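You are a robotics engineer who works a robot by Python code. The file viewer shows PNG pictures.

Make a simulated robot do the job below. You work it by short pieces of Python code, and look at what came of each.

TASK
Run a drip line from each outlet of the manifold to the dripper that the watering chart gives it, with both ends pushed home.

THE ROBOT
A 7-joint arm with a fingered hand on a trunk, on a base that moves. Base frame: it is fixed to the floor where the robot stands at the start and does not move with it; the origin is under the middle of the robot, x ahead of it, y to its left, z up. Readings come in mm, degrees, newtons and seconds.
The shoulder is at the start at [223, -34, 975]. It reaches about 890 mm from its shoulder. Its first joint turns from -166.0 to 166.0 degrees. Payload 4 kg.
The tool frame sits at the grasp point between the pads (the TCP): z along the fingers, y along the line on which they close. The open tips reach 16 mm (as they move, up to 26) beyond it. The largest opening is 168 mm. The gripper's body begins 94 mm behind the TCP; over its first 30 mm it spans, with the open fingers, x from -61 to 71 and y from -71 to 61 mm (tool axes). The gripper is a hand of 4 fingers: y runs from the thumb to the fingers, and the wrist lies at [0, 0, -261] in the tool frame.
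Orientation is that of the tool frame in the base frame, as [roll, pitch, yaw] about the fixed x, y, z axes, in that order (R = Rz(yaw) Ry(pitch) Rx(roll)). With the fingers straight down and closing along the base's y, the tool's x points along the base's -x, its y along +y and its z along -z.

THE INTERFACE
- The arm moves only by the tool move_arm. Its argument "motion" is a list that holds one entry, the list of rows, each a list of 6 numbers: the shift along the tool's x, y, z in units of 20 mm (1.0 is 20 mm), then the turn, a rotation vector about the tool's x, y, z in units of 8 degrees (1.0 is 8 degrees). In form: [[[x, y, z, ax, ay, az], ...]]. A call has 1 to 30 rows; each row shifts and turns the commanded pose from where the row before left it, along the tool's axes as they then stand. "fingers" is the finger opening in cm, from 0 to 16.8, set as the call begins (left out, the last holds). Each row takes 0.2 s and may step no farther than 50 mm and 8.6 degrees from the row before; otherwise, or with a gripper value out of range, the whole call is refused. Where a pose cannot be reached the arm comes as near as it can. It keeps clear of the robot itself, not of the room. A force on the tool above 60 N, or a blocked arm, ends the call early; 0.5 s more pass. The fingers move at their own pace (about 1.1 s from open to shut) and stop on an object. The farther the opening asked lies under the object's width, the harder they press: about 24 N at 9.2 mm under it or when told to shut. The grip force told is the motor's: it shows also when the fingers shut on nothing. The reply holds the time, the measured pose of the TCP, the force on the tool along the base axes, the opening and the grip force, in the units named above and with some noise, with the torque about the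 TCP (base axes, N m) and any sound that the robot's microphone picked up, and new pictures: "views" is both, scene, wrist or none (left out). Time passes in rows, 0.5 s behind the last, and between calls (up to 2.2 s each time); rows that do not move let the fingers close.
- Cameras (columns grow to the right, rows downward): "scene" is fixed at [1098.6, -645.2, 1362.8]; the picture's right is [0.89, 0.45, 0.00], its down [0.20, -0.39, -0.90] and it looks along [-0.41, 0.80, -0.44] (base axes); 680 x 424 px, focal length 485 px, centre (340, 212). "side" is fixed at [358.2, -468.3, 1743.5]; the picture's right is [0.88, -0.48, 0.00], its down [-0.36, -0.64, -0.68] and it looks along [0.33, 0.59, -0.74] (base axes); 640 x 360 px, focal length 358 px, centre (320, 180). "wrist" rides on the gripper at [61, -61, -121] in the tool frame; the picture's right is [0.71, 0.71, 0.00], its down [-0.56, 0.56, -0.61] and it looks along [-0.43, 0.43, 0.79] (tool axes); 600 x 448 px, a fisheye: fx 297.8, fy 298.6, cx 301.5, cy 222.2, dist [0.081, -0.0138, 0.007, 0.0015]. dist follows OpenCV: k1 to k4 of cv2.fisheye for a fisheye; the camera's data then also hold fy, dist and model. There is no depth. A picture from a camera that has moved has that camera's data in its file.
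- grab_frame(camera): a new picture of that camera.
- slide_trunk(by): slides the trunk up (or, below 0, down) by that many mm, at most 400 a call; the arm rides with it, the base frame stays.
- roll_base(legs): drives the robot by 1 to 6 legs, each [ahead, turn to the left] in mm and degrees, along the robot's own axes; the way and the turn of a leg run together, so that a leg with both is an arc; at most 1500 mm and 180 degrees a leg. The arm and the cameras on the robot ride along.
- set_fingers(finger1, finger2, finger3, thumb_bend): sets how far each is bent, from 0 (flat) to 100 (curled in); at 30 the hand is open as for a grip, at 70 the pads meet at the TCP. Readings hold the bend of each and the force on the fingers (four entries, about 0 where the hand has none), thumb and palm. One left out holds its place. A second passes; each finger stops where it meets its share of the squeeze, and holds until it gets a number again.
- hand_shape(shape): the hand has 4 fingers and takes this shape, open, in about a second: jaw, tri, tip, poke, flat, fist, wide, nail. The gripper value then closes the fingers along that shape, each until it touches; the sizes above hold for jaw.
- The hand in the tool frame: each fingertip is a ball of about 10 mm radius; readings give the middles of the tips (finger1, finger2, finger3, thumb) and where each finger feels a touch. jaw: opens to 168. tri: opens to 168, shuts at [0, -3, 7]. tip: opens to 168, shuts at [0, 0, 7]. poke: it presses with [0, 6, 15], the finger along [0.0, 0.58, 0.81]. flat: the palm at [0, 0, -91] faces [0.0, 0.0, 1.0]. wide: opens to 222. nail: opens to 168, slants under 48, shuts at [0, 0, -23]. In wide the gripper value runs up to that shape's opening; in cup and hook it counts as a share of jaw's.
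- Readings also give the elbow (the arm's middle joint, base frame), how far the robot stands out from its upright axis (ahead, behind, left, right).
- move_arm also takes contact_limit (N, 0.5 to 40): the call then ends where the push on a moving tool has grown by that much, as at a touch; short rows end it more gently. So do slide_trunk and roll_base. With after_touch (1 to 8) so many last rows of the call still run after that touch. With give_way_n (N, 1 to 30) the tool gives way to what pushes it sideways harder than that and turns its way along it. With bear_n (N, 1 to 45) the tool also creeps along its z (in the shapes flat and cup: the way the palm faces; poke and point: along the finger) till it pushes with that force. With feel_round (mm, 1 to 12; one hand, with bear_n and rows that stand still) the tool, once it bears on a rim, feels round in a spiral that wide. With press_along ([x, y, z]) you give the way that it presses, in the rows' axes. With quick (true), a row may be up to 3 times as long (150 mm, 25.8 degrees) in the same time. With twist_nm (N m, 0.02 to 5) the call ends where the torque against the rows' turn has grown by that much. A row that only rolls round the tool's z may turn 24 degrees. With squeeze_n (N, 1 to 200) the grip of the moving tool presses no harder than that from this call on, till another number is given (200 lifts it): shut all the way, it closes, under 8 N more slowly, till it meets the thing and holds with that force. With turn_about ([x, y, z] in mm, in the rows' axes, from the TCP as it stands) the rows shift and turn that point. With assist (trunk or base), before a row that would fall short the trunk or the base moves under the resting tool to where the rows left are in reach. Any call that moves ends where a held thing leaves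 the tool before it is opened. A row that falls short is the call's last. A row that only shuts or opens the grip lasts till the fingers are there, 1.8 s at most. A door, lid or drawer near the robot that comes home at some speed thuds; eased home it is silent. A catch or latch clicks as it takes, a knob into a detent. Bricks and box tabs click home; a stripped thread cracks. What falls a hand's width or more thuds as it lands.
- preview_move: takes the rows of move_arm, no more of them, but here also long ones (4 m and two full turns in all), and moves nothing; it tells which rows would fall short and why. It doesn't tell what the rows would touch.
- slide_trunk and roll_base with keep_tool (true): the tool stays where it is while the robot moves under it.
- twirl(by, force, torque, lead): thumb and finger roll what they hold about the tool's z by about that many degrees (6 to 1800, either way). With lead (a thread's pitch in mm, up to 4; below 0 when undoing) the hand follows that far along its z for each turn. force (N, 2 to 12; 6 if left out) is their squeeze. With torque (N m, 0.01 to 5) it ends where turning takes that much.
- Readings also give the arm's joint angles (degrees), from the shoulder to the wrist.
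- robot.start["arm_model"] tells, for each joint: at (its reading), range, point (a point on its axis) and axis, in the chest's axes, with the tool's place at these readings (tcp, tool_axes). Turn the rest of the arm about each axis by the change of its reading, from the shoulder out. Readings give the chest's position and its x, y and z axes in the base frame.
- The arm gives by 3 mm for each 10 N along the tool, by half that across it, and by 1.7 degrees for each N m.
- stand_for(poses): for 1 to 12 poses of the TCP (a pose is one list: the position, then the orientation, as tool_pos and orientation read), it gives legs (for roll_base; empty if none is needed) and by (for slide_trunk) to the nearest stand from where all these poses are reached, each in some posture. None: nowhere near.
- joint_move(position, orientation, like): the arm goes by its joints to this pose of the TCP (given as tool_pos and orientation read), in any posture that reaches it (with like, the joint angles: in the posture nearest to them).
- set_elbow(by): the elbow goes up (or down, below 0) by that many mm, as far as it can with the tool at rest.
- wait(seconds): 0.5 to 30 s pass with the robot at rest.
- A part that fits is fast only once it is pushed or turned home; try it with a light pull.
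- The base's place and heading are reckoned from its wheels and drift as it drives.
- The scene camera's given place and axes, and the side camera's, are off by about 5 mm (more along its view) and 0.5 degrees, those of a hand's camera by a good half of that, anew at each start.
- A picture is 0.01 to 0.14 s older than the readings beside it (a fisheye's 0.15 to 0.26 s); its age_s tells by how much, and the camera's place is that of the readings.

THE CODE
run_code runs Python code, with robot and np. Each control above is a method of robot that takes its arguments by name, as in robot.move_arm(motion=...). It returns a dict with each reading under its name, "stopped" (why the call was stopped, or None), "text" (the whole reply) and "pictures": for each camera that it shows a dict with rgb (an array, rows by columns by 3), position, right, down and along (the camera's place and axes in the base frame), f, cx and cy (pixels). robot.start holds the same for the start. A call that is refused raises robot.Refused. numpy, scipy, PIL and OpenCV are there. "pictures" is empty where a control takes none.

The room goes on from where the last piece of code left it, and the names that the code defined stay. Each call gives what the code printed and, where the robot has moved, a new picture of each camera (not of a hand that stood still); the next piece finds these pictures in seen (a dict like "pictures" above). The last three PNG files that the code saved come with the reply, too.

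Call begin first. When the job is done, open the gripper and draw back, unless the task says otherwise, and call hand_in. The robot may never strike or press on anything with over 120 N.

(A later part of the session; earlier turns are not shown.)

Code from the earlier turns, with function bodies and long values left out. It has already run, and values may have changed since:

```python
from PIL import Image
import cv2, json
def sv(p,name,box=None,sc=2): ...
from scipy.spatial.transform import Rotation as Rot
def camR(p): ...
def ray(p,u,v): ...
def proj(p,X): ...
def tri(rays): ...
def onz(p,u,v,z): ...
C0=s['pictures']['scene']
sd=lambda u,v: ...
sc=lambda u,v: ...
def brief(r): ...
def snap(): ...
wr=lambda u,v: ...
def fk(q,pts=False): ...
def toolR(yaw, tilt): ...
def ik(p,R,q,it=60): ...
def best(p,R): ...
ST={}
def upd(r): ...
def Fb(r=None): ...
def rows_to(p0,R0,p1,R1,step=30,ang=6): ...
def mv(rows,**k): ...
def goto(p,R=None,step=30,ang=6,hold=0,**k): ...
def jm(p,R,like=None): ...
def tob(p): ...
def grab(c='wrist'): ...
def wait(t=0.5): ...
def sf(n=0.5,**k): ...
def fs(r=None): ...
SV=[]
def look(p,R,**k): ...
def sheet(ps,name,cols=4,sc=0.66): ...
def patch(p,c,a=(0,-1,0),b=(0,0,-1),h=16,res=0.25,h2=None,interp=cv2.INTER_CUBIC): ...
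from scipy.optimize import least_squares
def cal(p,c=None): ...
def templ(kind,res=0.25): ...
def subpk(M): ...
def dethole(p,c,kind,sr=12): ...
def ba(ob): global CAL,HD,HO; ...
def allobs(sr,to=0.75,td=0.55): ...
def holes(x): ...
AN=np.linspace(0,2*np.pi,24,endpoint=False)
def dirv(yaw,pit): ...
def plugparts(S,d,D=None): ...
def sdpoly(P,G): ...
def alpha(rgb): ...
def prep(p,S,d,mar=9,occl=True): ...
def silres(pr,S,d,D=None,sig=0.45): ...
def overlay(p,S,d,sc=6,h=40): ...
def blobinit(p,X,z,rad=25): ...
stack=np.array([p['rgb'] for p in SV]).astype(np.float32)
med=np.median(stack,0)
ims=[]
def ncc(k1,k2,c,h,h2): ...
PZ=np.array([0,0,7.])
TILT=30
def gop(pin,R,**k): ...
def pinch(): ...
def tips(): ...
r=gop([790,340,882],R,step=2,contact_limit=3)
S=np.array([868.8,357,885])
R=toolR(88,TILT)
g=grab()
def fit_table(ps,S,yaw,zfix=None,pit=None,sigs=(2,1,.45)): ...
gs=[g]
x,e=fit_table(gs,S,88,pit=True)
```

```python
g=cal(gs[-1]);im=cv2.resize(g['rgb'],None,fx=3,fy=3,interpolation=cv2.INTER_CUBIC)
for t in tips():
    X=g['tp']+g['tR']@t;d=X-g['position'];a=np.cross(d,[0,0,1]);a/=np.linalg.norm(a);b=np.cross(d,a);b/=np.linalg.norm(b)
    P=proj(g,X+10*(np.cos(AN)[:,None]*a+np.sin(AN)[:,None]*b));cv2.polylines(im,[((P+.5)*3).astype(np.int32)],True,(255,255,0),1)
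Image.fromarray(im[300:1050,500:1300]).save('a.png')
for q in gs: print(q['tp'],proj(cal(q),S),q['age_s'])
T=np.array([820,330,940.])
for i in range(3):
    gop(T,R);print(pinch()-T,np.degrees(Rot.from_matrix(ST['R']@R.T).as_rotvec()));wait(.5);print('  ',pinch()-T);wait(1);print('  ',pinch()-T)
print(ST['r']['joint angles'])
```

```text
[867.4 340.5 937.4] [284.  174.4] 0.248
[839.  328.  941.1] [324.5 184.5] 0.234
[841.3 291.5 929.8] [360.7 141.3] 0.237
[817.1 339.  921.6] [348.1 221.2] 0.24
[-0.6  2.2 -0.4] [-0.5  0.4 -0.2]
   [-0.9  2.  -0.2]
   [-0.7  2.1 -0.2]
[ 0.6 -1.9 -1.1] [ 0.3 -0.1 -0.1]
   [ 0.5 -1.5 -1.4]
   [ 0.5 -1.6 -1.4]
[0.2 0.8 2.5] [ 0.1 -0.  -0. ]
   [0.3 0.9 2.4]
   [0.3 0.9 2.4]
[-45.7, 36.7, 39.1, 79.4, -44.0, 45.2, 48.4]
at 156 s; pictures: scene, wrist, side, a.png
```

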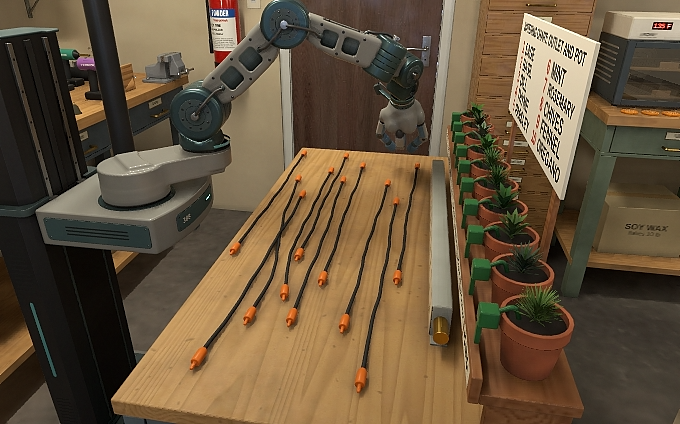

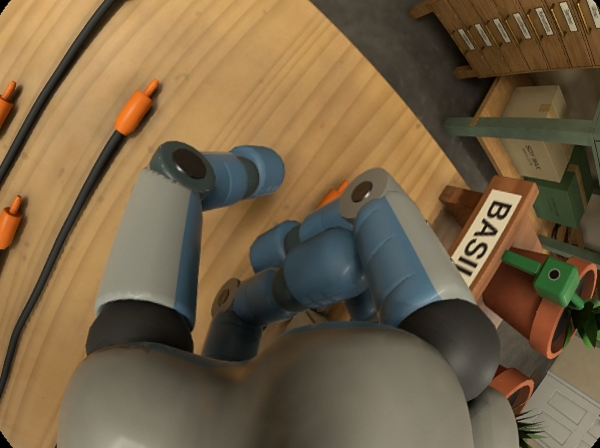

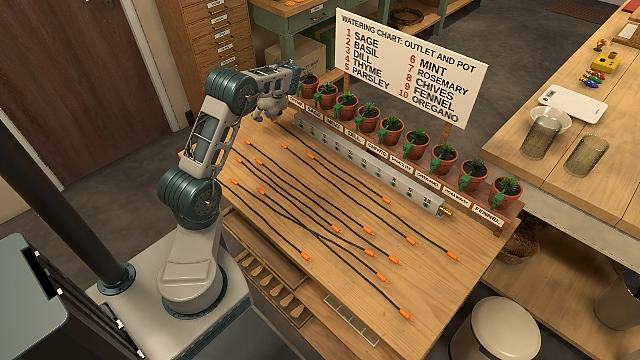

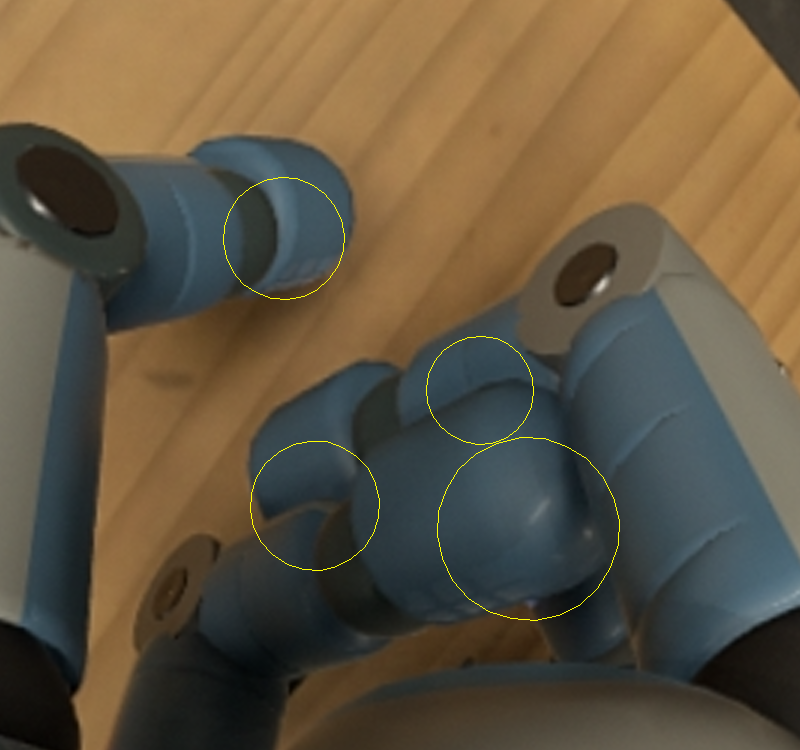

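```python
def setcmd(p,R): ST['cp']=np.array(p,float);ST['cR']=np.array(R)
def cgo(p,R=None,step=30,ang=6,hold=0,**k):
    R=ST['cR'] if R is None else R;p=np.array(p,float)
    rows=rows_to(ST['cp'],ST['cR'],p,R,step,ang)+[[0.]*6]*hold
    for i in range(0,len(rows),30):
        r=mv(rows[i:i+30],**k)
        if r['stopped']: break
    if r['stopped']:
        a=ST['cp'];d=p-a;t=np.clip((ST['p']-a)@d/max(d@d,1e-9),0,1)
        setcmd(a+t*d,ST['cR']@Rot.from_rotvec(t*Rot.from_matrix(ST['cR'].T@R).as_rotvec()).as_matrix())
    else: setcmd(p,R)
    return r
def err(): return np.r_[ST['p']-ST['cp'],np.degrees(Rot.from_matrix(ST['R']@ST['cR'].T).as_rotvec())]
T=np.array([800,200,980.]);R=toolR(0,TILT)
jm(T,R,like=[-64,40,22,104,14,19,105]);setcmd(T,R);print(err(),ST['r']['joint angles'])
for d in ([0,0,0],[10,0,0],[10,0,0],[2,0,0],[2,0,0],[0,1,0],[0,1,0],[0,1,0],[0,-1,0],[0,-1,0],[0,-1,0],[0,0,1],[0,0,1],[0,0,1],[0,0,-1],[0,0,-1],[0,0,-1],[-30,0,0],[30,0,0],[0,-40,0],[0,40,0],[0,0,30],[0,0,-30]):
    cgo(ST['cp']+d);print(d,err(),ST['r']['joint angles'],ST['r']['chest position'][2])
```

```text
[ 1.2  0.2  0.   0.1 -0.1  0.1] [-66.3, 48.5, 12.0, 112.4, 10.1, 26.4, 101.8]
[0, 0, 0] [ 1.5  0.4 -0.2  0.  -0.1  0.2] [-66.4, 48.4, 12.1, 112.2, 10.2, 26.5, 101.7] 1087.6
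[10, 0, 0] [ 0.3  1.8 -0.7 -0.1  0.  -0.1] [-65.5, 47.4, 13.7, 110.0, 10.6, 27.2, 101.9] 1087.6
[10, 0, 0] [ 1.3  0.2  0.   0.   0.1 -0.2] [-64.4, 46.6, 15.1, 108.0, 10.6, 27.9, 101.6] 1087.6
[2, 0, 0] [ 0.1  1.2  0.  -0.1  0.  -0.3] [-64.3, 46.4, 15.3, 107.7, 10.6, 27.9, 101.6] 1087.6
[2, 0, 0] [-0.4  1.2 -0.4 -0.1  0.  -0.3] [-64.1, 46.3, 15.6, 107.3, 10.6, 28.0, 101.6] 1087.6
[0, 1, 0] [ 0.3  2.5  0.6 -0.1  0.  -0.3] [-64.1, 46.1, 15.9, 107.0, 10.7, 28.1, 101.7] 1087.6
[0, 1, 0] [ 0.2  1.2  0.6 -0.1  0.  -0.3] [-64.1, 46.1, 15.8, 107.0, 10.7, 28.1, 101.7] 1087.6
[0, 1, 0] [ 1.6  1.2  0.3 -0.1  0.  -0.3] [-64.1, 46.0, 15.9, 106.9, 10.8, 28.1, 101.8] 1087.6
[0, -1, 0] [ 0.2 -0.5  1.2 -0.1  0.  -0.3] [-64.2, 46.1, 15.7, 107.2, 10.7, 28.0, 101.7] 1087.6
[0, -1, 0] [ 0.7  1.  -1.3 -0.1  0.  -0.3] [-64.1, 46.2, 15.7, 107.3, 10.6, 27.9, 101.7] 1087.6
[0, -1, 0] [ 0.5  0.2 -0.6 -0.1  0.  -0.3] [-64.0, 46.3, 15.7, 107.4, 10.6, 27.8, 101.6] 1087.6
[0, 0, 1] [ 0.2  0.4  0.2  0.1 -0.  -0.1] [-64.0, 46.2, 15.5, 107.2, 10.6, 28.1, 101.5] 1087.6
[0, 0, 1] [ 0.2  0.8  0.3 -0.  -0.  -0.1] [-63.9, 46.2, 15.4, 107.2, 10.6, 28.3, 101.4] 1087.6
[0, 0, 1] [-0.8  1.3  0.4 -0.  -0.  -0.1] [-63.9, 46.2, 15.3, 107.1, 10.6, 28.5, 101.4] 1087.6
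[0, 0, -1] [-0.5  0.2  0.7 -0.   0.  -0.3] [-63.9, 46.2, 15.4, 107.1, 10.6, 28.3, 101.5] 1087.6
[0, 0, -1] [-0.6  0.2  1.7 -0.   0.  -0.3] [-63.9, 46.2, 15.4, 107.1, 10.6, 28.3, 101.5] 1087.6
[0, 0, -1] [ 0.1  0.8  0.6 -0.   0.  -0.3] [-63.9, 46.1, 15.7, 107.2, 10.6, 28.0, 101.6] 1087.6
[-30, 0, 0] [-1.1  1.   1.   0.1 -0.2 -0.2] [-66.8, 48.3, 10.8, 113.9, 10.8, 26.1, 102.4] 1088.1
[30, 0, 0] [-0.5  2.4  0.7  0.  -0.  -0.2] [-63.5, 45.4, 15.5, 107.3, 10.8, 28.3, 101.7] 1088.0
[0, -40, 0] [-1.5 -0.4 -0.4  0.1 -0.1 -0.1] [-60.7, 49.0, 12.0, 112.2, 7.0, 26.2, 98.0] 1088.1
[0, 40, 0] [-0.4  0.4 -1.   0.   0.1 -0.2] [-62.9, 44.9, 15.3, 107.8, 10.8, 27.9, 101.8] 1088.1
[0, 0, 30] [ 1.8  0.2  1.7  0.   0.1 -0.2] [-62.3, 43.9, 12.4, 105.0, 11.6, 33.5, 100.7] 1088.1
[0, 0, -30] [-0.5 -0.4  0.8 -0.  -0.1 -0.1] [-62.4, 44.2, 15.1, 107.9, 10.8, 28.0, 101.8] 1088.1
at 170 s; pictures: scene, wrist, side
```

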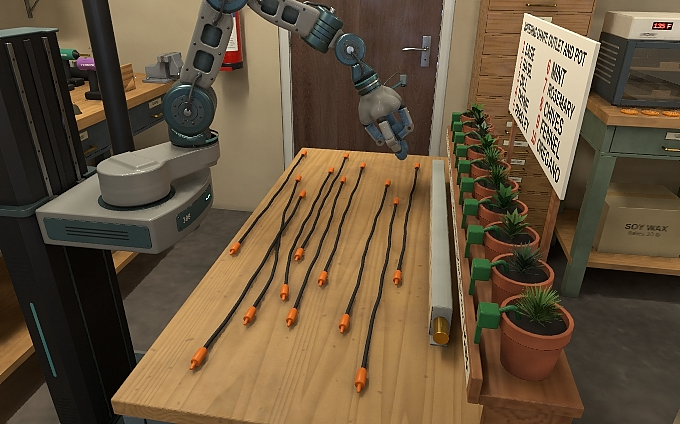

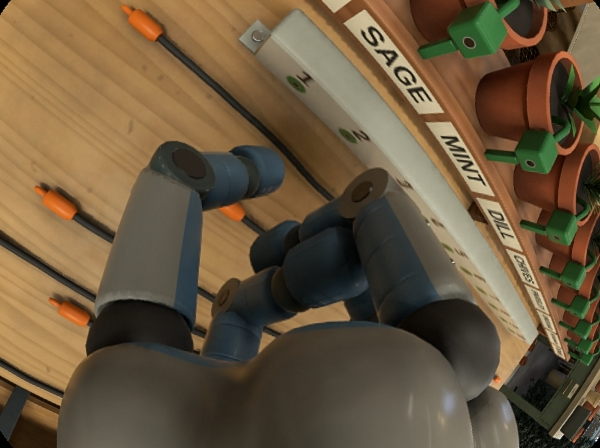

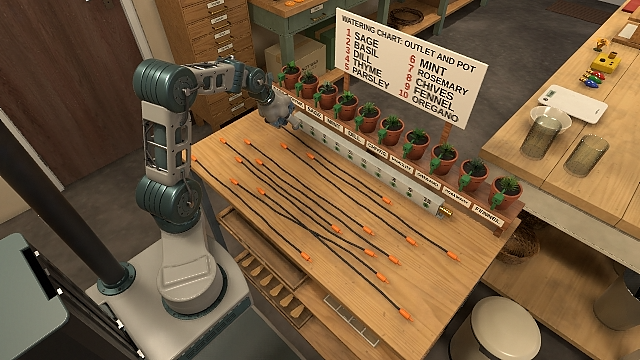

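```python
def go(p,R=None,gain=0.25,**k):
    r=cgo(p,R,**k);e=err()
    if not r['stopped']:
        if np.linalg.norm(e[:3])>4 or np.linalg.norm(e[3:])>1.5: print('off',e,r['joint angles'])
        if gain: setcmd(ST['cp']+gain*e[:3],Rot.from_rotvec(np.radians(gain*e[3:])).as_matrix()@ST['cR'])
    return r
def gop(pin,R=None,**k):
    R=ST['cR'] if R is None else R
    return go(np.array(pin,float)-R@PZ,R,**k)
def cpin(): return ST['cp']+ST['cR']@PZ
S=np.array([868.3,358.3,885]);yaw=87.5;R=toolR(yaw,TILT);G=S-16.5*dirv(yaw,0)
gop([830,G[1],960],R);gop([G[0],G[1],925],R);gop([G[0],G[1],900],R);print(err())
r=gop([G[0],G[1],888],R,step=2,contact_limit=2.5,gain=0);print(pinch(),Fb(),r.get('touch'),r['finger forces'])
g1=grab()
r=robot.set_fingers(finger2=75,thumb_bend=75);upd(r);print(r['text'])
r=wait(1);fs();print(r.get('touch'),r['grip_force'],pinch(),Fb())
g2=grab()
sheet([overlay(cal(q),S,dirv(yaw,0),6,50) for q in (g1,g2)],'a.png',2,1)
```

```text
[0.3 0.1 1.1 0.2 0.1 0. ]
STOPPED stopped in row 7: the force on the tool changed by as much as was asked; the commanded pose now lies on the row's line, as far along as the tool got
[866.3 341.4 892.7] [-0.4  0.   0.9] [None, [-5.9, 23.0, 17.7], None, None] [0.0, 0.7, 0.0, 0.0, 0.0, 0.0]
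time: 177.9
tool_pos: [732.7, 573.3, 901.3]
orientation: [179.9, -30.2, 104.4]
contact_force: [-1.4, -0.4, 4.6]
mean force: [-0.59, -0.39, 1.67]
moment: [0.04, -0.04, -0.03]
gripper_width: 15.4
grip_force: 9.6
shape: fingers
bend: [87.0, 63.0, 100.0, 75.0]
finger forces: [0.0, 11.1, 0.1, 0.0, 8.4, 0.1]
fingertips: [[-15.5, 0.2, -25.7], [-0.3, 24.3, 8.5], [22.7, 0.3, -55.3], [-0.9, 3.5, 0.0]]
touch: [-, [-3.2, 19.6, 14.1], -, [-4.3, 4.2, 10.4]]
joint angles: [-35.4, 22.7, 51.5, 67.5, -41.8, 43.4, 50.0]
elbow: [574.8, 277.6, 1222.3]
trunk travel left (down, up): [-572.0, 18.0]
robot x, y, heading: [220.1, 6.2, 17.4]
stands out: [728.0, 258.0, 413.0, 267.0]
chest position: [220.1, 9.4, 1088.5]
chest axes: [[0.9526, 0.3042, 0.0004], [-0.3042, 0.9526, 0.0], [-0.0004, -0.0002, 1.0]]
[87.0, 67.0, 100.0, 72.0] [[-15.5, 0.2, -25.7], [0.2, 17.5, 6.5], [22.7, 0.3, -55.3], [-0.3, -5.7, 5.1]] [0.0, 4.0, 0.1, 0.0, 2.7, 0.0] 20.2
[None, [-3.7, 10.4, 10.2], None, [-2.0, -0.6, 9.2]] 3.7 [866.1 341.4 894.9] [ 0.1 -0.5  4.4]
at 179 s; pictures: scene, wrist, side, a.png
```

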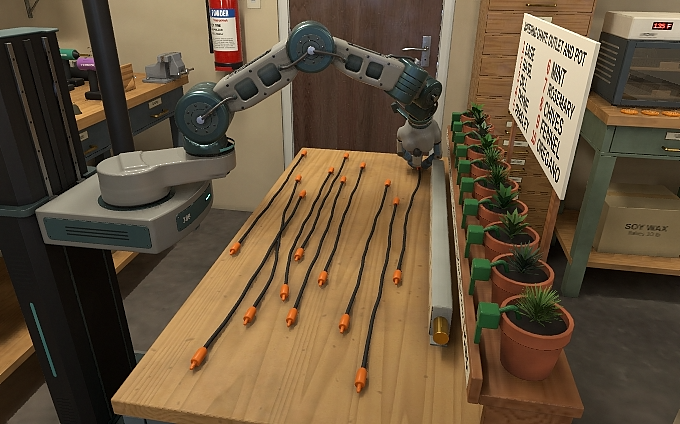

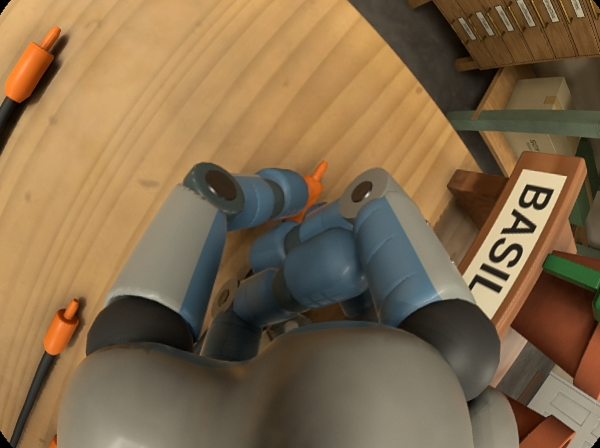

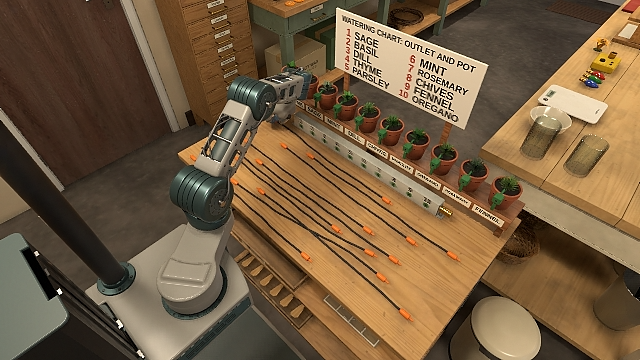

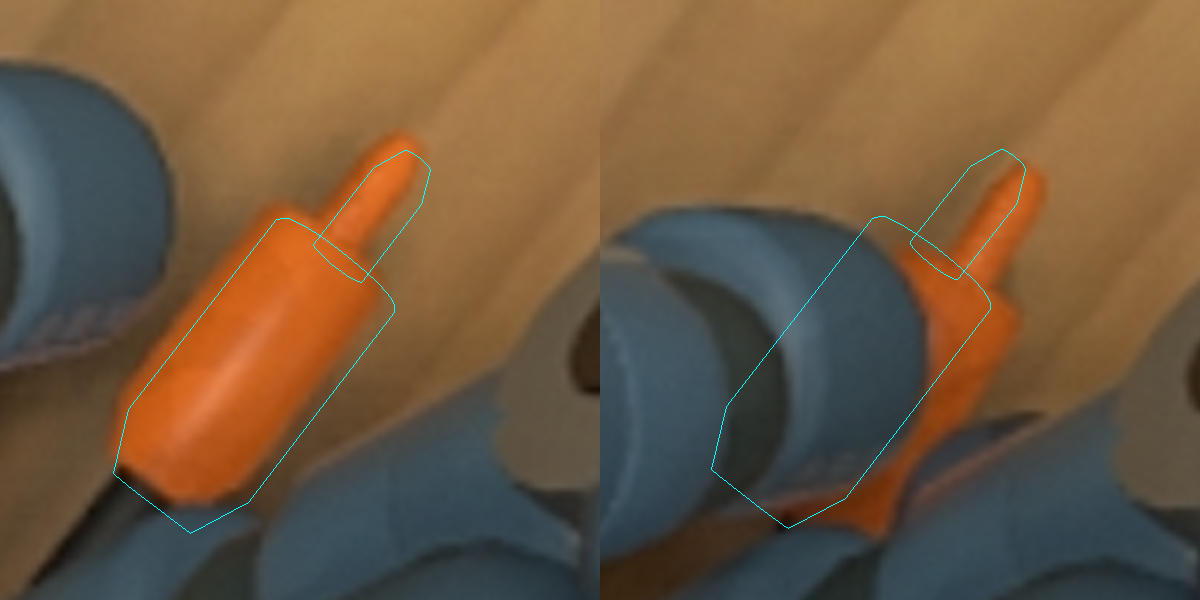

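```python
sf(1,finger2=63,thumb_bend=63);fs()
gop([850,335,935])
def hp(a): 
    a=a.astype(np.float32).mean(2);return cv2.GaussianBlur(a,(0,0),1)-cv2.GaussianBlur(a,(0,0),6)
def tablez(p1,p2,c,h=15):
    o=[]
    for z in np.arange(870,890,.5):
        a=hp(patch(cal(p1),[c[0],c[1],z],a=(0,-1,0),b=(-1,0,0),h=h,res=.5));b=hp(patch(cal(p2),[c[0],c[1],z],a=(0,-1,0),b=(-1,0,0),h=h,res=.5))
        o.append((round(float(np.corrcoef(a.ravel(),b.ravel())[0,1]),2),float(z)))
    return max(o)
for c in ([820,400],[790,390],[760,380],[830,380],[790,360]):
    print(c,[tablez(g1,q,c) for q in gs[1:]],tablez(gs[0],gs[3],c))
x,e=fit_table(gs[:3]+[g1],S,88,pit=True);print(x,e)
sheet([overlay(cal(q),x[:3],dirv(*x[3:5]),4) for q in gs[:3]+[g1]],'a.png',4,1)
sv(C0,'b.png',(180,300,400,400),7)
```

```text
[87.0, 63.0, 100.0, 63.0] [[-15.5, 0.2, -25.7], [0.2, 23.8, 7.5], [22.7, 0.3, -55.3], [-0.3, -24.1, 6.7]] [0.1, 0.2, 0.0, 0.1, 0.1, 0.0] 28.5
[820, 400] [(0.96, 882.0), (0.92, 881.5), (0.96, 878.0)] (0.96, 876.0)
[790, 390] [(0.97, 879.5), (0.81, 876.5), (0.98, 877.5)] (0.98, 875.5)
[760, 380] [(0.16, 878.0), (-0.16, 875.5), (0.2, 877.5)] (0.95, 875.5)
[830, 380] [(0.95, 884.5), (0.92, 882.0), (0.96, 878.5)] (0.96, 876.0)
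[790, 360] [(0.95, 879.5), (0.93, 880.0), (0.23, 878.5)] (0.22, 876.5)
[868.3 359.  882.6  86.9  -1.9] 0.15901273711271355
at 182 s; pictures: scene, wrist, side, a.png, b.png
```

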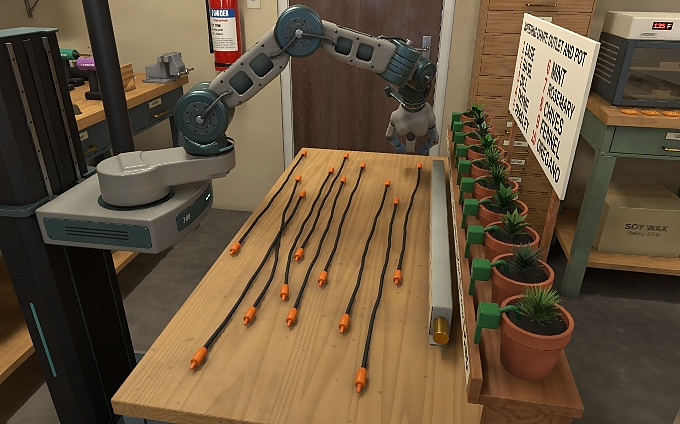

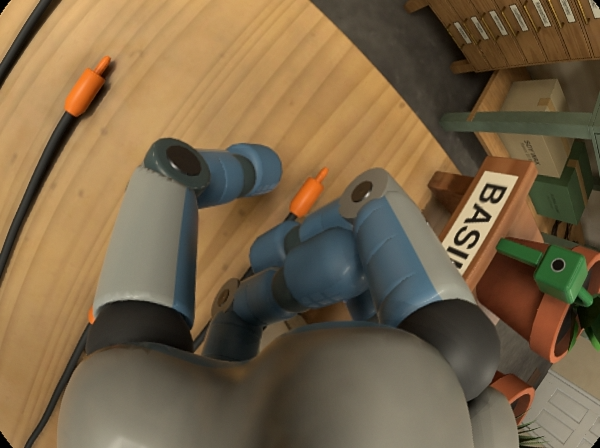

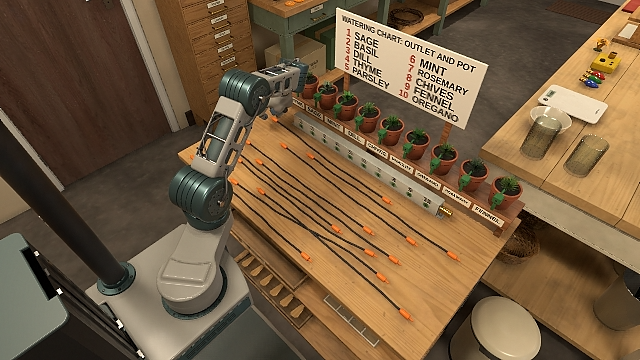

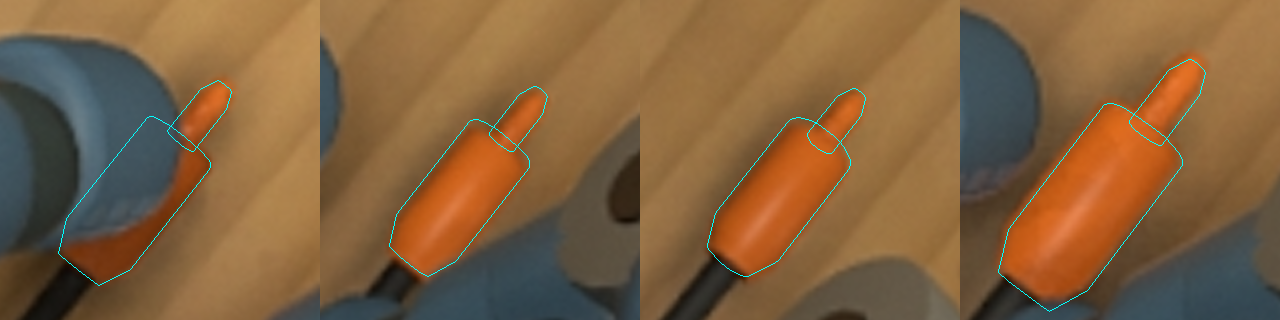

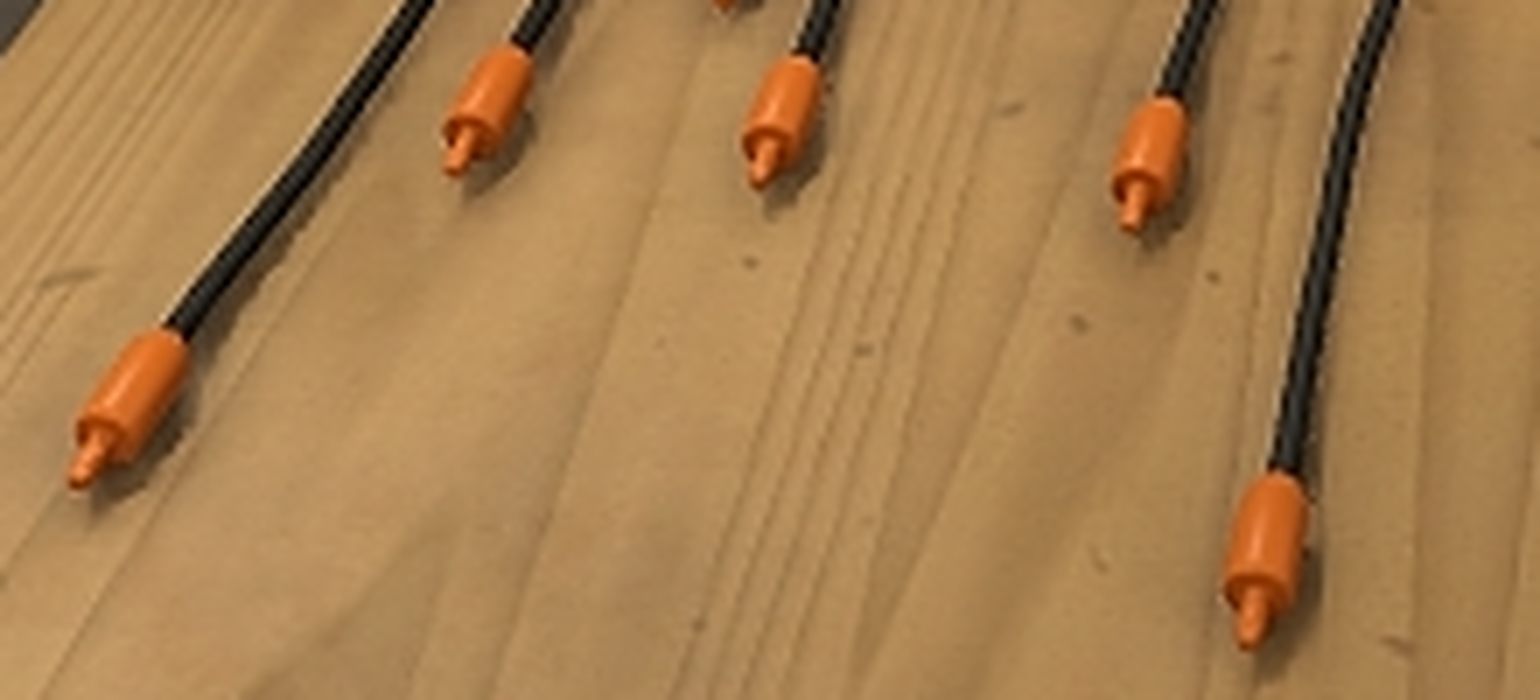

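```python
wait(.5);g=grab();x,e=fit_table([g],S,87.5,zfix=884);print(x,e)
S=x[:3];yaw=x[3];R=toolR(yaw,TILT);G=S-16*dirv(yaw,0)
gop([G[0],G[1],915],R);gop([G[0],G[1],896],R);print(err())
def rep(t=''):
    r=ST['r'];print(t,'pin',pinch(),'F',Fb(),'grip',r['grip_force'],r['bend'][1::2],r['fingertips'][1::2],r['finger forces'][1],r['finger forces'][4],(r.get('touch')or[None]*4)[1::2])
sf(.5,finger2=66,thumb_bend=66);rep(66)
r=gop([G[0],G[1],888],R,step=2,contact_limit=3,gain=0);rep('down')
for b in (67,68,69,70,72):
    sf(.5,finger2=b,thumb_bend=b);rep(b)
g2=grab()
sheet([overlay(cal(q),S,dirv(yaw,0),6,50) for q in (g2,)],'a.png',1,1)
```

```text
[872.9 360.  884.   90.    0. ] 0.07011389936125408
[-0.5  1.1  2.3 -0.1 -0.3  0.1]
66 pin [873.8 342.7 897.3] F [ 0.2  0.  -0.3] grip 0.1 [64.0, 66.0] [[-0.7, 20.7, 8.8], [0.3, -17.7, 7.8]] 0.0 0.0 [None, None]
STOPPED stopped in row 4: the force on the tool changed by as much as was asked; the commanded pose now lies on the row's line, as far along as the tool got
down pin [874.3 342.9 894.5] F [ 0.7 -0.2  1.1] grip 0.2 [65.0, 66.0] [[-0.3, 18.3, 9.1], [0.3, -17.7, 7.8]] 1.5 0.1 [[-5.5, 18.6, 19.9], None]
67 pin [873.8 342.6 893.4] F [-0.  -0.1  0.1] grip 0.0 [67.0, 67.0] [[0.3, 16.3, 7.1], [-0.2, -16.1, 7.1]] 0.1 0.1 [None, None]
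68 pin [873.8 342.5 893.5] F [-0.2 -0.2  0.1] grip 0.2 [68.0, 68.0] [[-0.1, 14.0, 6.1], [0.0, -13.7, 7.2]] 0.4 0.2 [None, None]
69 pin [872.3 342.9 894.3] F [ 0.6 -0.1  1.3] grip 1.2 [71.0, 69.0] [[0.1, 7.5, 4.8], [0.0, -17.5, 9.0]] 0.6 2.4 [[-2.1, 1.8, 9.6], [-4.7, -17.2, 18.7]]
70 pin [871.1 344.1 897.3] F [-0.6 -0.4  5.8] grip 8.9 [69.0, 75.0] [[-0.2, 11.0, 8.3], [0.4, -5.6, 4.3]] 7.9 8.8 [[-2.2, 5.1, 11.0], [-4.9, -3.8, 13.0]]
72 pin [873.8 342.3 897.8] F [ 0.9 -0.3  7.1] grip 3.1 [73.0, 68.0] [[0.6, 3.8, 3.4], [0.9, -13.9, 7.2]] 5.2 2.1 [[-5.3, 2.1, 12.8], [-2.0, -9.3, 11.7]]
at 196 s; pictures: scene, wrist, side, a.png
```

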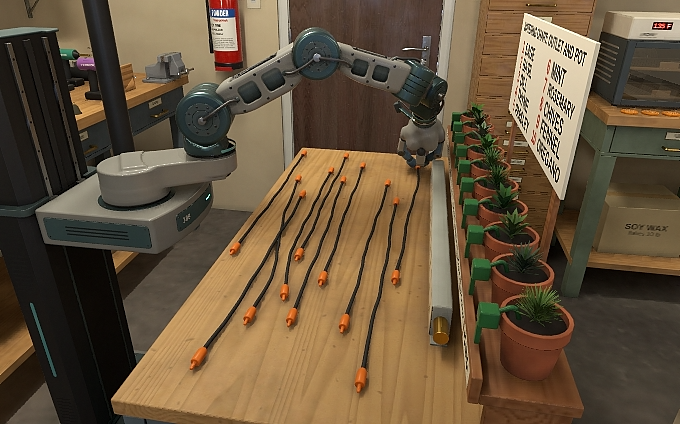

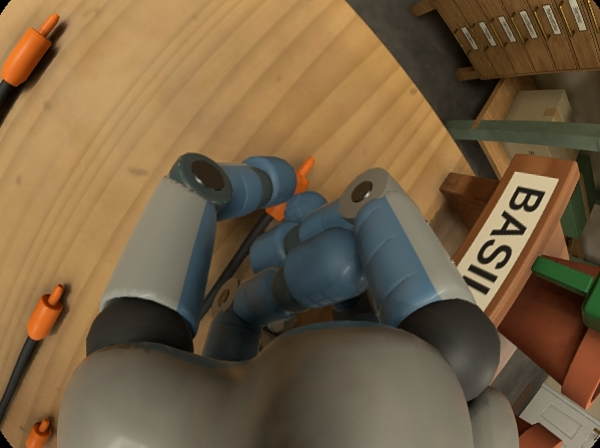

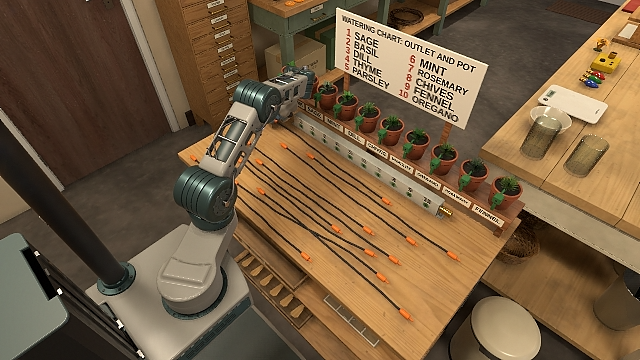

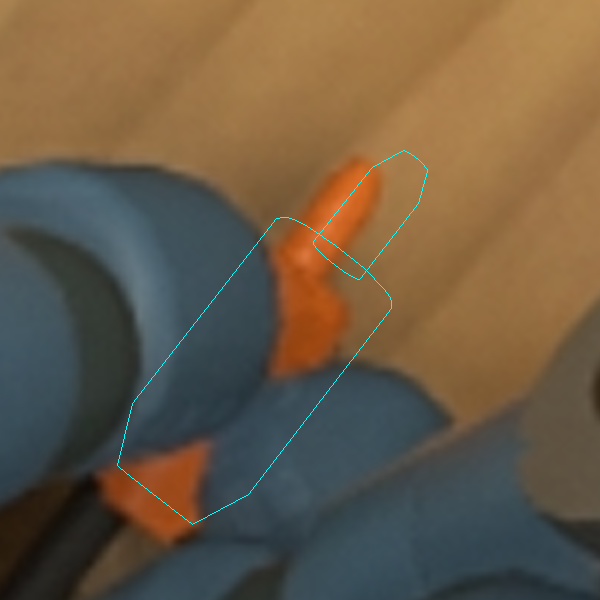

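```python
sf(1,finger2=62,thumb_bend=62)
gop([860,340,935]);gop([800,340,935])
def handR(yaw,roll,tilt=None):
    return Rot.from_rotvec(np.radians(roll)*dirv(yaw,0)).as_matrix()@toolR(yaw,TILT if tilt is None else tilt)
for b2 in (66,62,60,58,56,54,50):
    sf(.7,finger2=b2);print(b2,tips()[1])
for b in (68,70,72,74,76,78,80,82):
    sf(.7,thumb_bend=b);print(b,tips()[3],tips()[0],ST['r']['finger forces'])
g=grab();sv(g,'a.png',(150,100,450,330),3)
for b1,b2,roll in ((74,58,0),(74,58,-10),(74,58,-20),(78,54,-20),(78,54,-30)):
    sf(.7,thumb_bend=b1,finger2=b2);R=handR(90,roll);c=(tips()[1]+tips()[3])/2
    go(np.array([810,340,905])-R@c,R)
    go(np.array([810,340,885])-R@c,R,step=2,contact_limit=3,gain=0);r=wait(.5)
    W=ST['p']+tips()@ST['R'].T
    print(b1,b2,roll,'F',Fb(),r['finger forces'],'tips',W[1],W[3],'touch',[None if t is None else ST['p']+ST['R']@np.array(t) for t in r.get('touch',[])])
    go(ST['cp']+[0,0,20])
```

```text
66 [-0.7 17.8  6.7]
62 [-0.3 26.9  6.1]
60 [ 0.  29.6  6.9]
58 [ 0.7 36.1  6.8]
56 [ 0.2 39.3  6.9]
54 [ 0.8 43.6  7.3]
50 [-0.6 50.7  8. ]
68 [  0.4 -13.3   7.3] [-15.5   0.2 -25.7] [0.0, 0.1, 0.0, 0.0, 0.0, 0.0]
70 [-0.7 -9.9  6.9] [-15.5   0.2 -25.7] [0.0, 0.1, 0.1, 0.0, 0.1, 0.0]
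72 [-0.2 -5.7  5.2] [-15.5   0.2 -25.7] [0.1, 0.0, 0.0, 0.1, 0.0, 0.0]
74 [ 0.1 -3.4  2.8] [-15.5   0.2 -25.7] [0.0, 0.0, 0.0, 0.1, 0.0, 0.1]
76 [0.2 0.3 1.3] [-15.5   0.2 -25.7] [0.0, 0.1, 0.0, 0.1, 0.1, 0.1]
78 [ 0.1  3.4 -0.9] [-15.5   0.2 -25.7] [0.1, 0.1, 0.0, 0.0, 0.1, 0.1]
80 [-0.3  3.5 -2.2] [-15.5   0.2 -25.7] [0.0, 0.1, 0.1, 0.0, 0.0, 0.0]
82 [-0.2  5.1 -2.9] [-17.   -0.8 -25.9] [0.1, 0.0, 0.0, 0.0, 0.0, 0.0]
STOPPED stopped in row 9: the force on the tool changed by as much as was asked; the commanded pose now lies on the row's line, as far along as the tool got
74 58 0 F [-0.1 -0.4  2. ] [0.0, 2.4, 0.0, 0.1, 0.0, 0.1] tips [829.8 341.6 891.5] [790.4 338.6 896. ] touch [None, array([831.6, 340.4, 880.3]), None, None]
STOPPED stopped in row 8: the force on the tool changed by as much as was asked; the commanded pose now lies on the row's line, as far along as the tool got
74 58 -10 F [ 0.3 -0.2  1.9] [0.0, 0.0, 0.1, 0.0, 0.8, 0.0] tips [829.1 342.  896.3] [787.  338.8 892.8] touch [None, None, None, array([790.5, 339.4, 880.4])]
STOPPED stopped in row 7: the force on the tool changed by as much as was asked; the commanded pose now lies on the row's line, as far along as the tool got
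74 58 -20 F [1.  0.3 3. ] [0.0, 0.0, 0.1, 0.0, 2.4, 0.0] tips [829.5 340.4 902.7] [790.3 339.1 891.1] touch [None, None, None, array([794.9, 338.5, 879.4])]
STOPPED stopped in row 7: the force on the tool changed by as much as was asked; the commanded pose now lies on the row's line, as far along as the tool got
78 54 -20 F [0.6 0.1 2.8] [0.1, 0.0, 0.0, 0.1, 3.2, 0.1] tips [829.3 342.8 897. ] [788.  339.9 890.2] touch [None, None, None, array([794.5, 339.8, 879.7])]
STOPPED stopped in row 7: the force on the tool changed by as much as was asked; the commanded pose now lies on the row's line, as far along as the tool got
78 54 -30 F [ 0.4 -0.3  3. ] [0.0, 0.0, 0.0, 0.0, 4.1, 0.1] tips [829.4 342.3 904.5] [791.7 339.3 889.8] touch [None, None, None, array([790.8, 337.5, 880.2])]
at 252 s; pictures: scene, wrist, side, a.png
```

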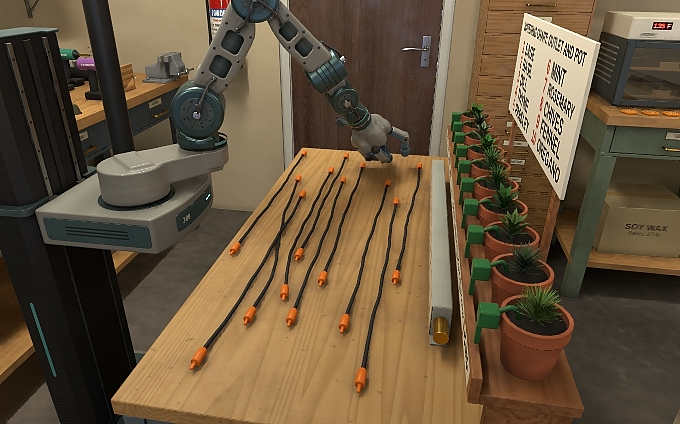

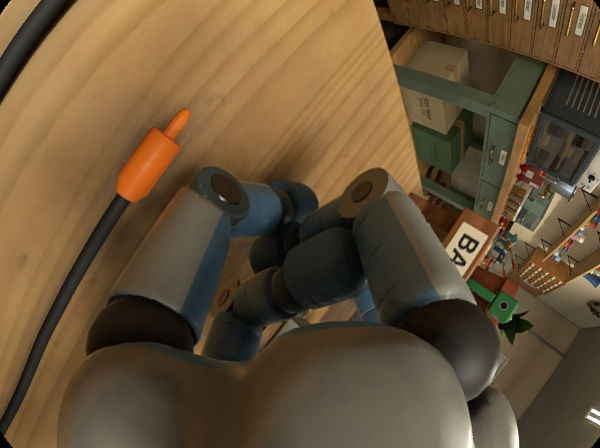

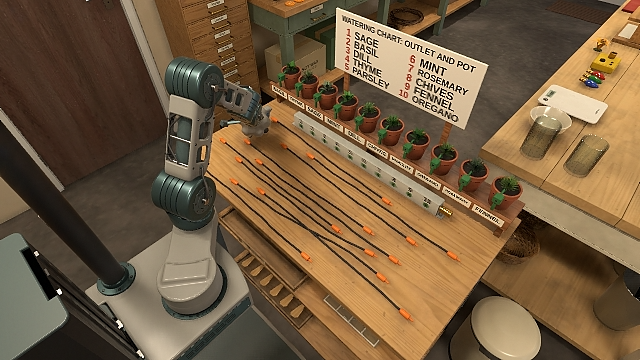

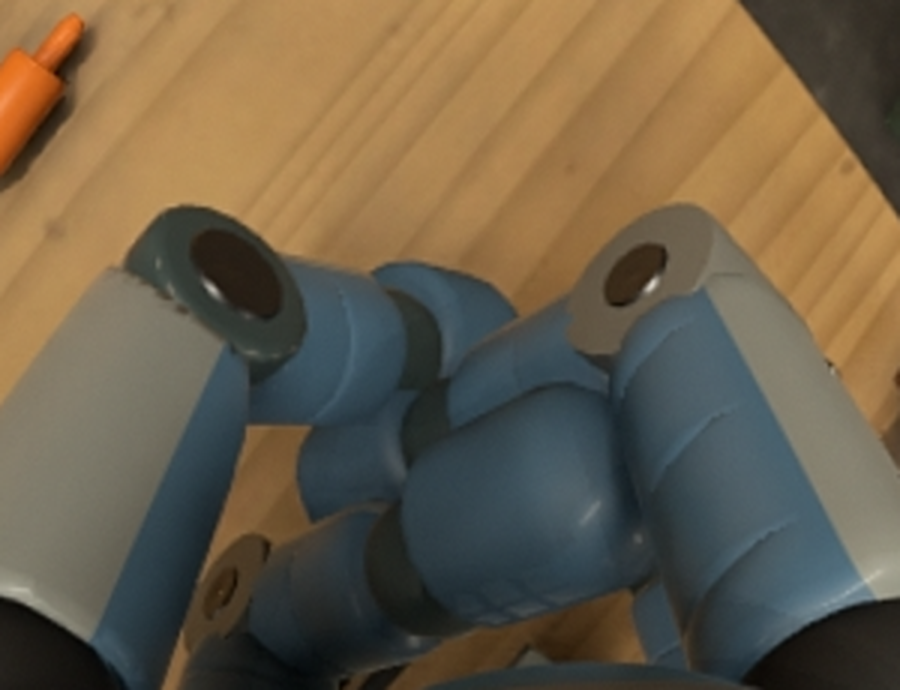

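```python
sf(1,finger2=62,thumb_bend=62)
R=handR(90,0);gop([845,335,930],R);wait(.5);g=grab()
x,e=fit_table([g],S+[-3,0,0],88,zfix=885);print(x,e)
S=x[:3];yaw=x[3];R=handR(yaw,0);G=S-15*dirv(yaw,0)
gop([G[0],G[1],912],R);sf(.7,finger2=66,thumb_bend=66)
gop([G[0],G[1],896],R);rep('above')
gop([G[0],G[1],892.5],R,gain=0,squeeze_n=5);rep('down')
upd(robot.set_fingers(finger2=70,thumb_bend=70));rep(70)
g1=grab()
go(ST['cp']+[0,0,20],gain=0,step=8);rep('up')
g2=grab()
wait(2);rep('later');g3=grab()
def crop(p,box=(230,120,380,260)): return p['rgb'][box[1]:box[3],box[0]:box[2]]
sheet([crop(q) for q in (g1,g2,g3)],'a.png',3,3.4)
```

```text
[871.  357.1 885.   90.4   0. ] 0.21090663160829562
above pin [871.6 341.1 894.8] F [ 0.  -0.5 -0.2] grip 0.1 [66.0, 66.0] [[-0.3, 18.6, 7.3], [0.1, -18.4, 7.3]] 0.1 0.0 [None, None]
down pin [871.4 340.8 892. ] F [ 0.5 -0.   0.6] grip 0.0 [66.0, 66.0] [[-0.3, 18.6, 7.3], [0.1, -18.4, 7.3]] 0.4 0.0 [[-6.0, 19.3, 17.4], None]
70 pin [871.7 340.5 891.8] F [ 0.2 -0.2  0.8] grip 1.9 [67.0, 69.0] [[-0.7, 14.7, 6.9], [-0.7, -12.5, 6.3]] 1.5 2.2 [[-2.5, 11.4, 13.4], [-2.3, -8.2, 12.0]]
STOPPED stopped in row 3: the held thing left the tool; the commanded pose is now the measured one
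up pin [872.5 341.8 912.5] F [ 0.3  0.6 -0.1] grip 0.1 [67.0, 70.0] [[-0.1, 14.1, 9.2], [-0.5, -9.6, 8.1]] 0.1 0.0 [None, None]
later pin [872.4 341.8 912.4] F [ 0.1  0.1 -0.1] grip 0.0 [67.0, 70.0] [[-0.1, 14.1, 9.2], [-0.5, -9.6, 8.1]] 0.0 0.1 [None, None]
at 265 s; pictures: scene, wrist, side, a.png
```

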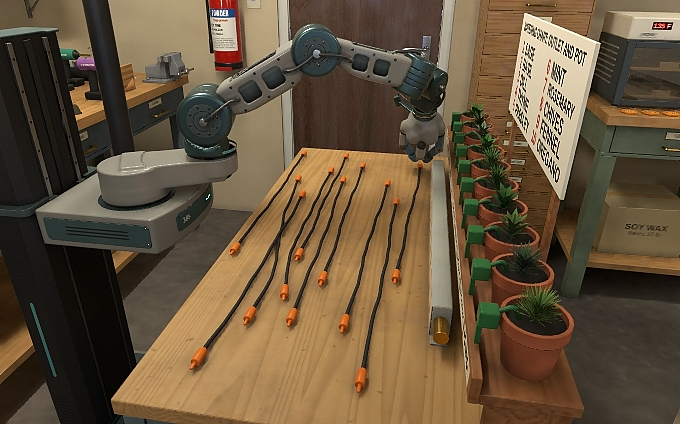

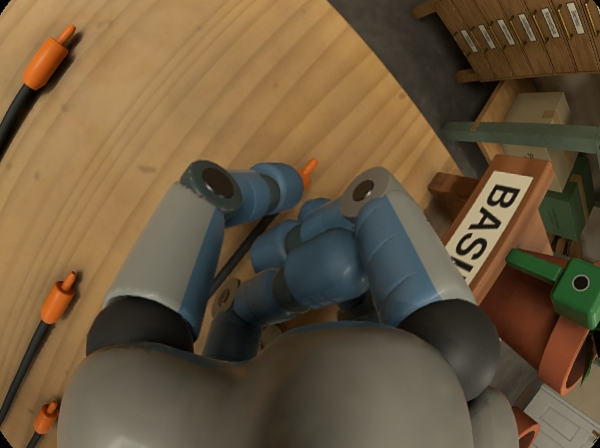

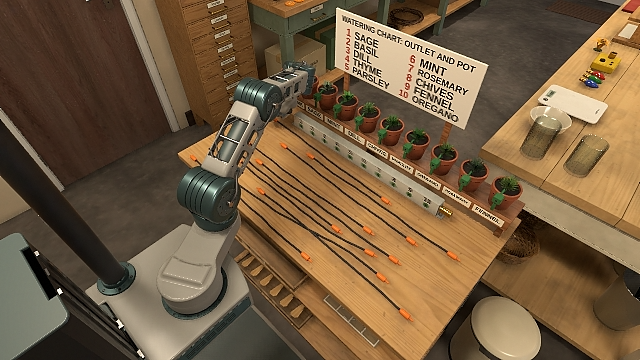

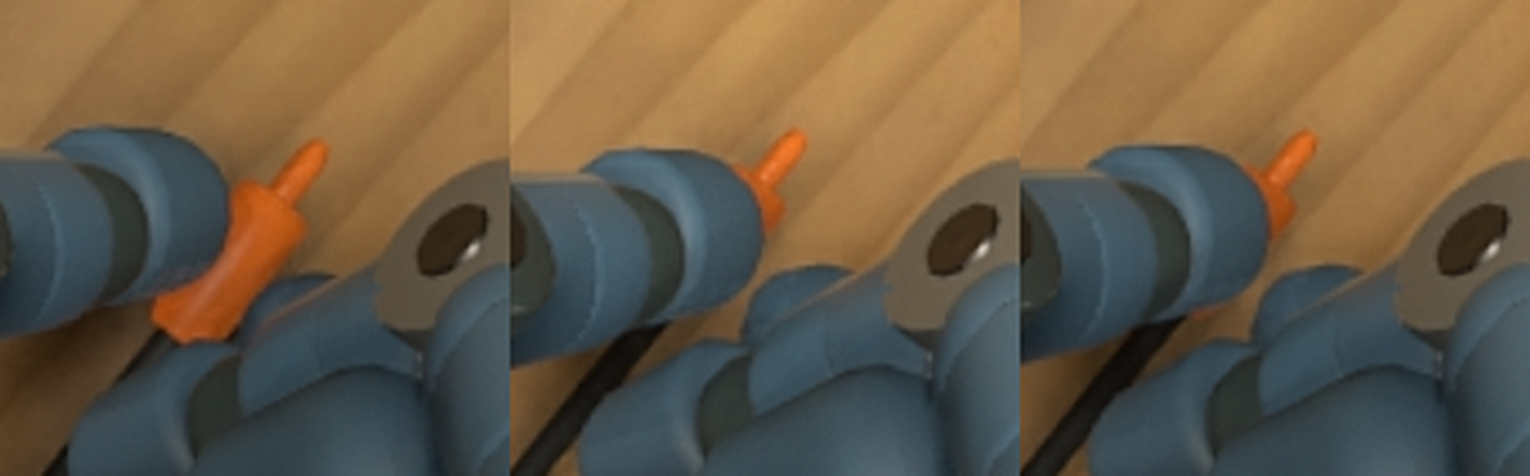

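```python
gop([820,330,1000],handR(90,0,0))
sf(1,finger2=40,thumb_bend=40);sf(2.5,finger1=10);sf(2.5,finger3=10)
upd(robot.hand_shape(shape='nail'));wait(1)
for w in (6,4.8,4.2,3.6,3,2.4,1.8,1.2,2.6):
    mv([[0.]*6]*4,fingers=w);print(w,ST['r']['gripper_width'],ST['r']['bend'],tips().tolist())
g=grab();x,e=fit_table([g],S,90,zfix=886);print(x,e)
sv(g,'a.png',None,1.5)
```

```text
6 62.6 [19.0, 60.0, 18.0, 45.0] [[107.1, 0.1, 0.2], [0.1, 35.1, -3.6], [-108.8, 0.1, -1.4], [0.3, -35.7, -8.1]]
4.8 47.7 [5.0, 64.0, 5.0, 45.0] [[124.4, 0.1, -11.7], [0.5, 33.0, -22.2], [-124.6, -0.3, -13.1], [-0.4, -33.1, -22.1]]
4.2 41.4 [5.0, 66.0, 4.0, 45.0] [[124.4, 0.1, -11.7], [0.2, 30.1, -23.3], [-124.6, -0.3, -13.1], [-0.4, -30.5, -22.8]]
3.6 36.8 [4.0, 68.0, 5.0, 45.0] [[124.5, -0.1, -12.9], [-0.2, 28.8, -23.4], [-123.8, 0.0, -12.3], [0.1, -28.2, -23.0]]
3 30.3 [4.0, 70.0, 5.0, 45.0] [[124.5, -0.1, -12.9], [-0.4, 25.2, -23.9], [-123.8, 0.0, -12.3], [0.5, -24.3, -23.1]]
2.4 23.7 [4.0, 72.0, 5.0, 48.0] [[124.5, -0.1, -12.9], [0.1, 20.1, -23.3], [-124.0, -0.4, -13.3], [-0.3, -21.4, -23.0]]
1.8 18.0 [5.0, 73.0, 5.0, 51.0] [[123.9, 0.1, -12.1], [0.1, 17.1, -23.2], [-124.9, 0.4, -11.7], [0.1, -18.5, -23.4]]
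1.2 12.2 [5.0, 75.0, 4.0, 54.0] [[124.1, -0.1, -12.2], [0.4, 15.5, -24.2], [-123.4, -0.1, -13.2], [0.7, -14.7, -23.2]]
2.6 26.0 [3.0, 72.0, 4.0, 47.0] [[124.7, 0.0, -12.8], [0.6, 21.7, -23.7], [-123.4, -0.1, -13.2], [0.6, -21.7, -23.6]]
[872.7 359.3 886.   89.4   0. ] 0.05728290243221363
at 294 s; pictures: scene, wrist, side, a.png
```

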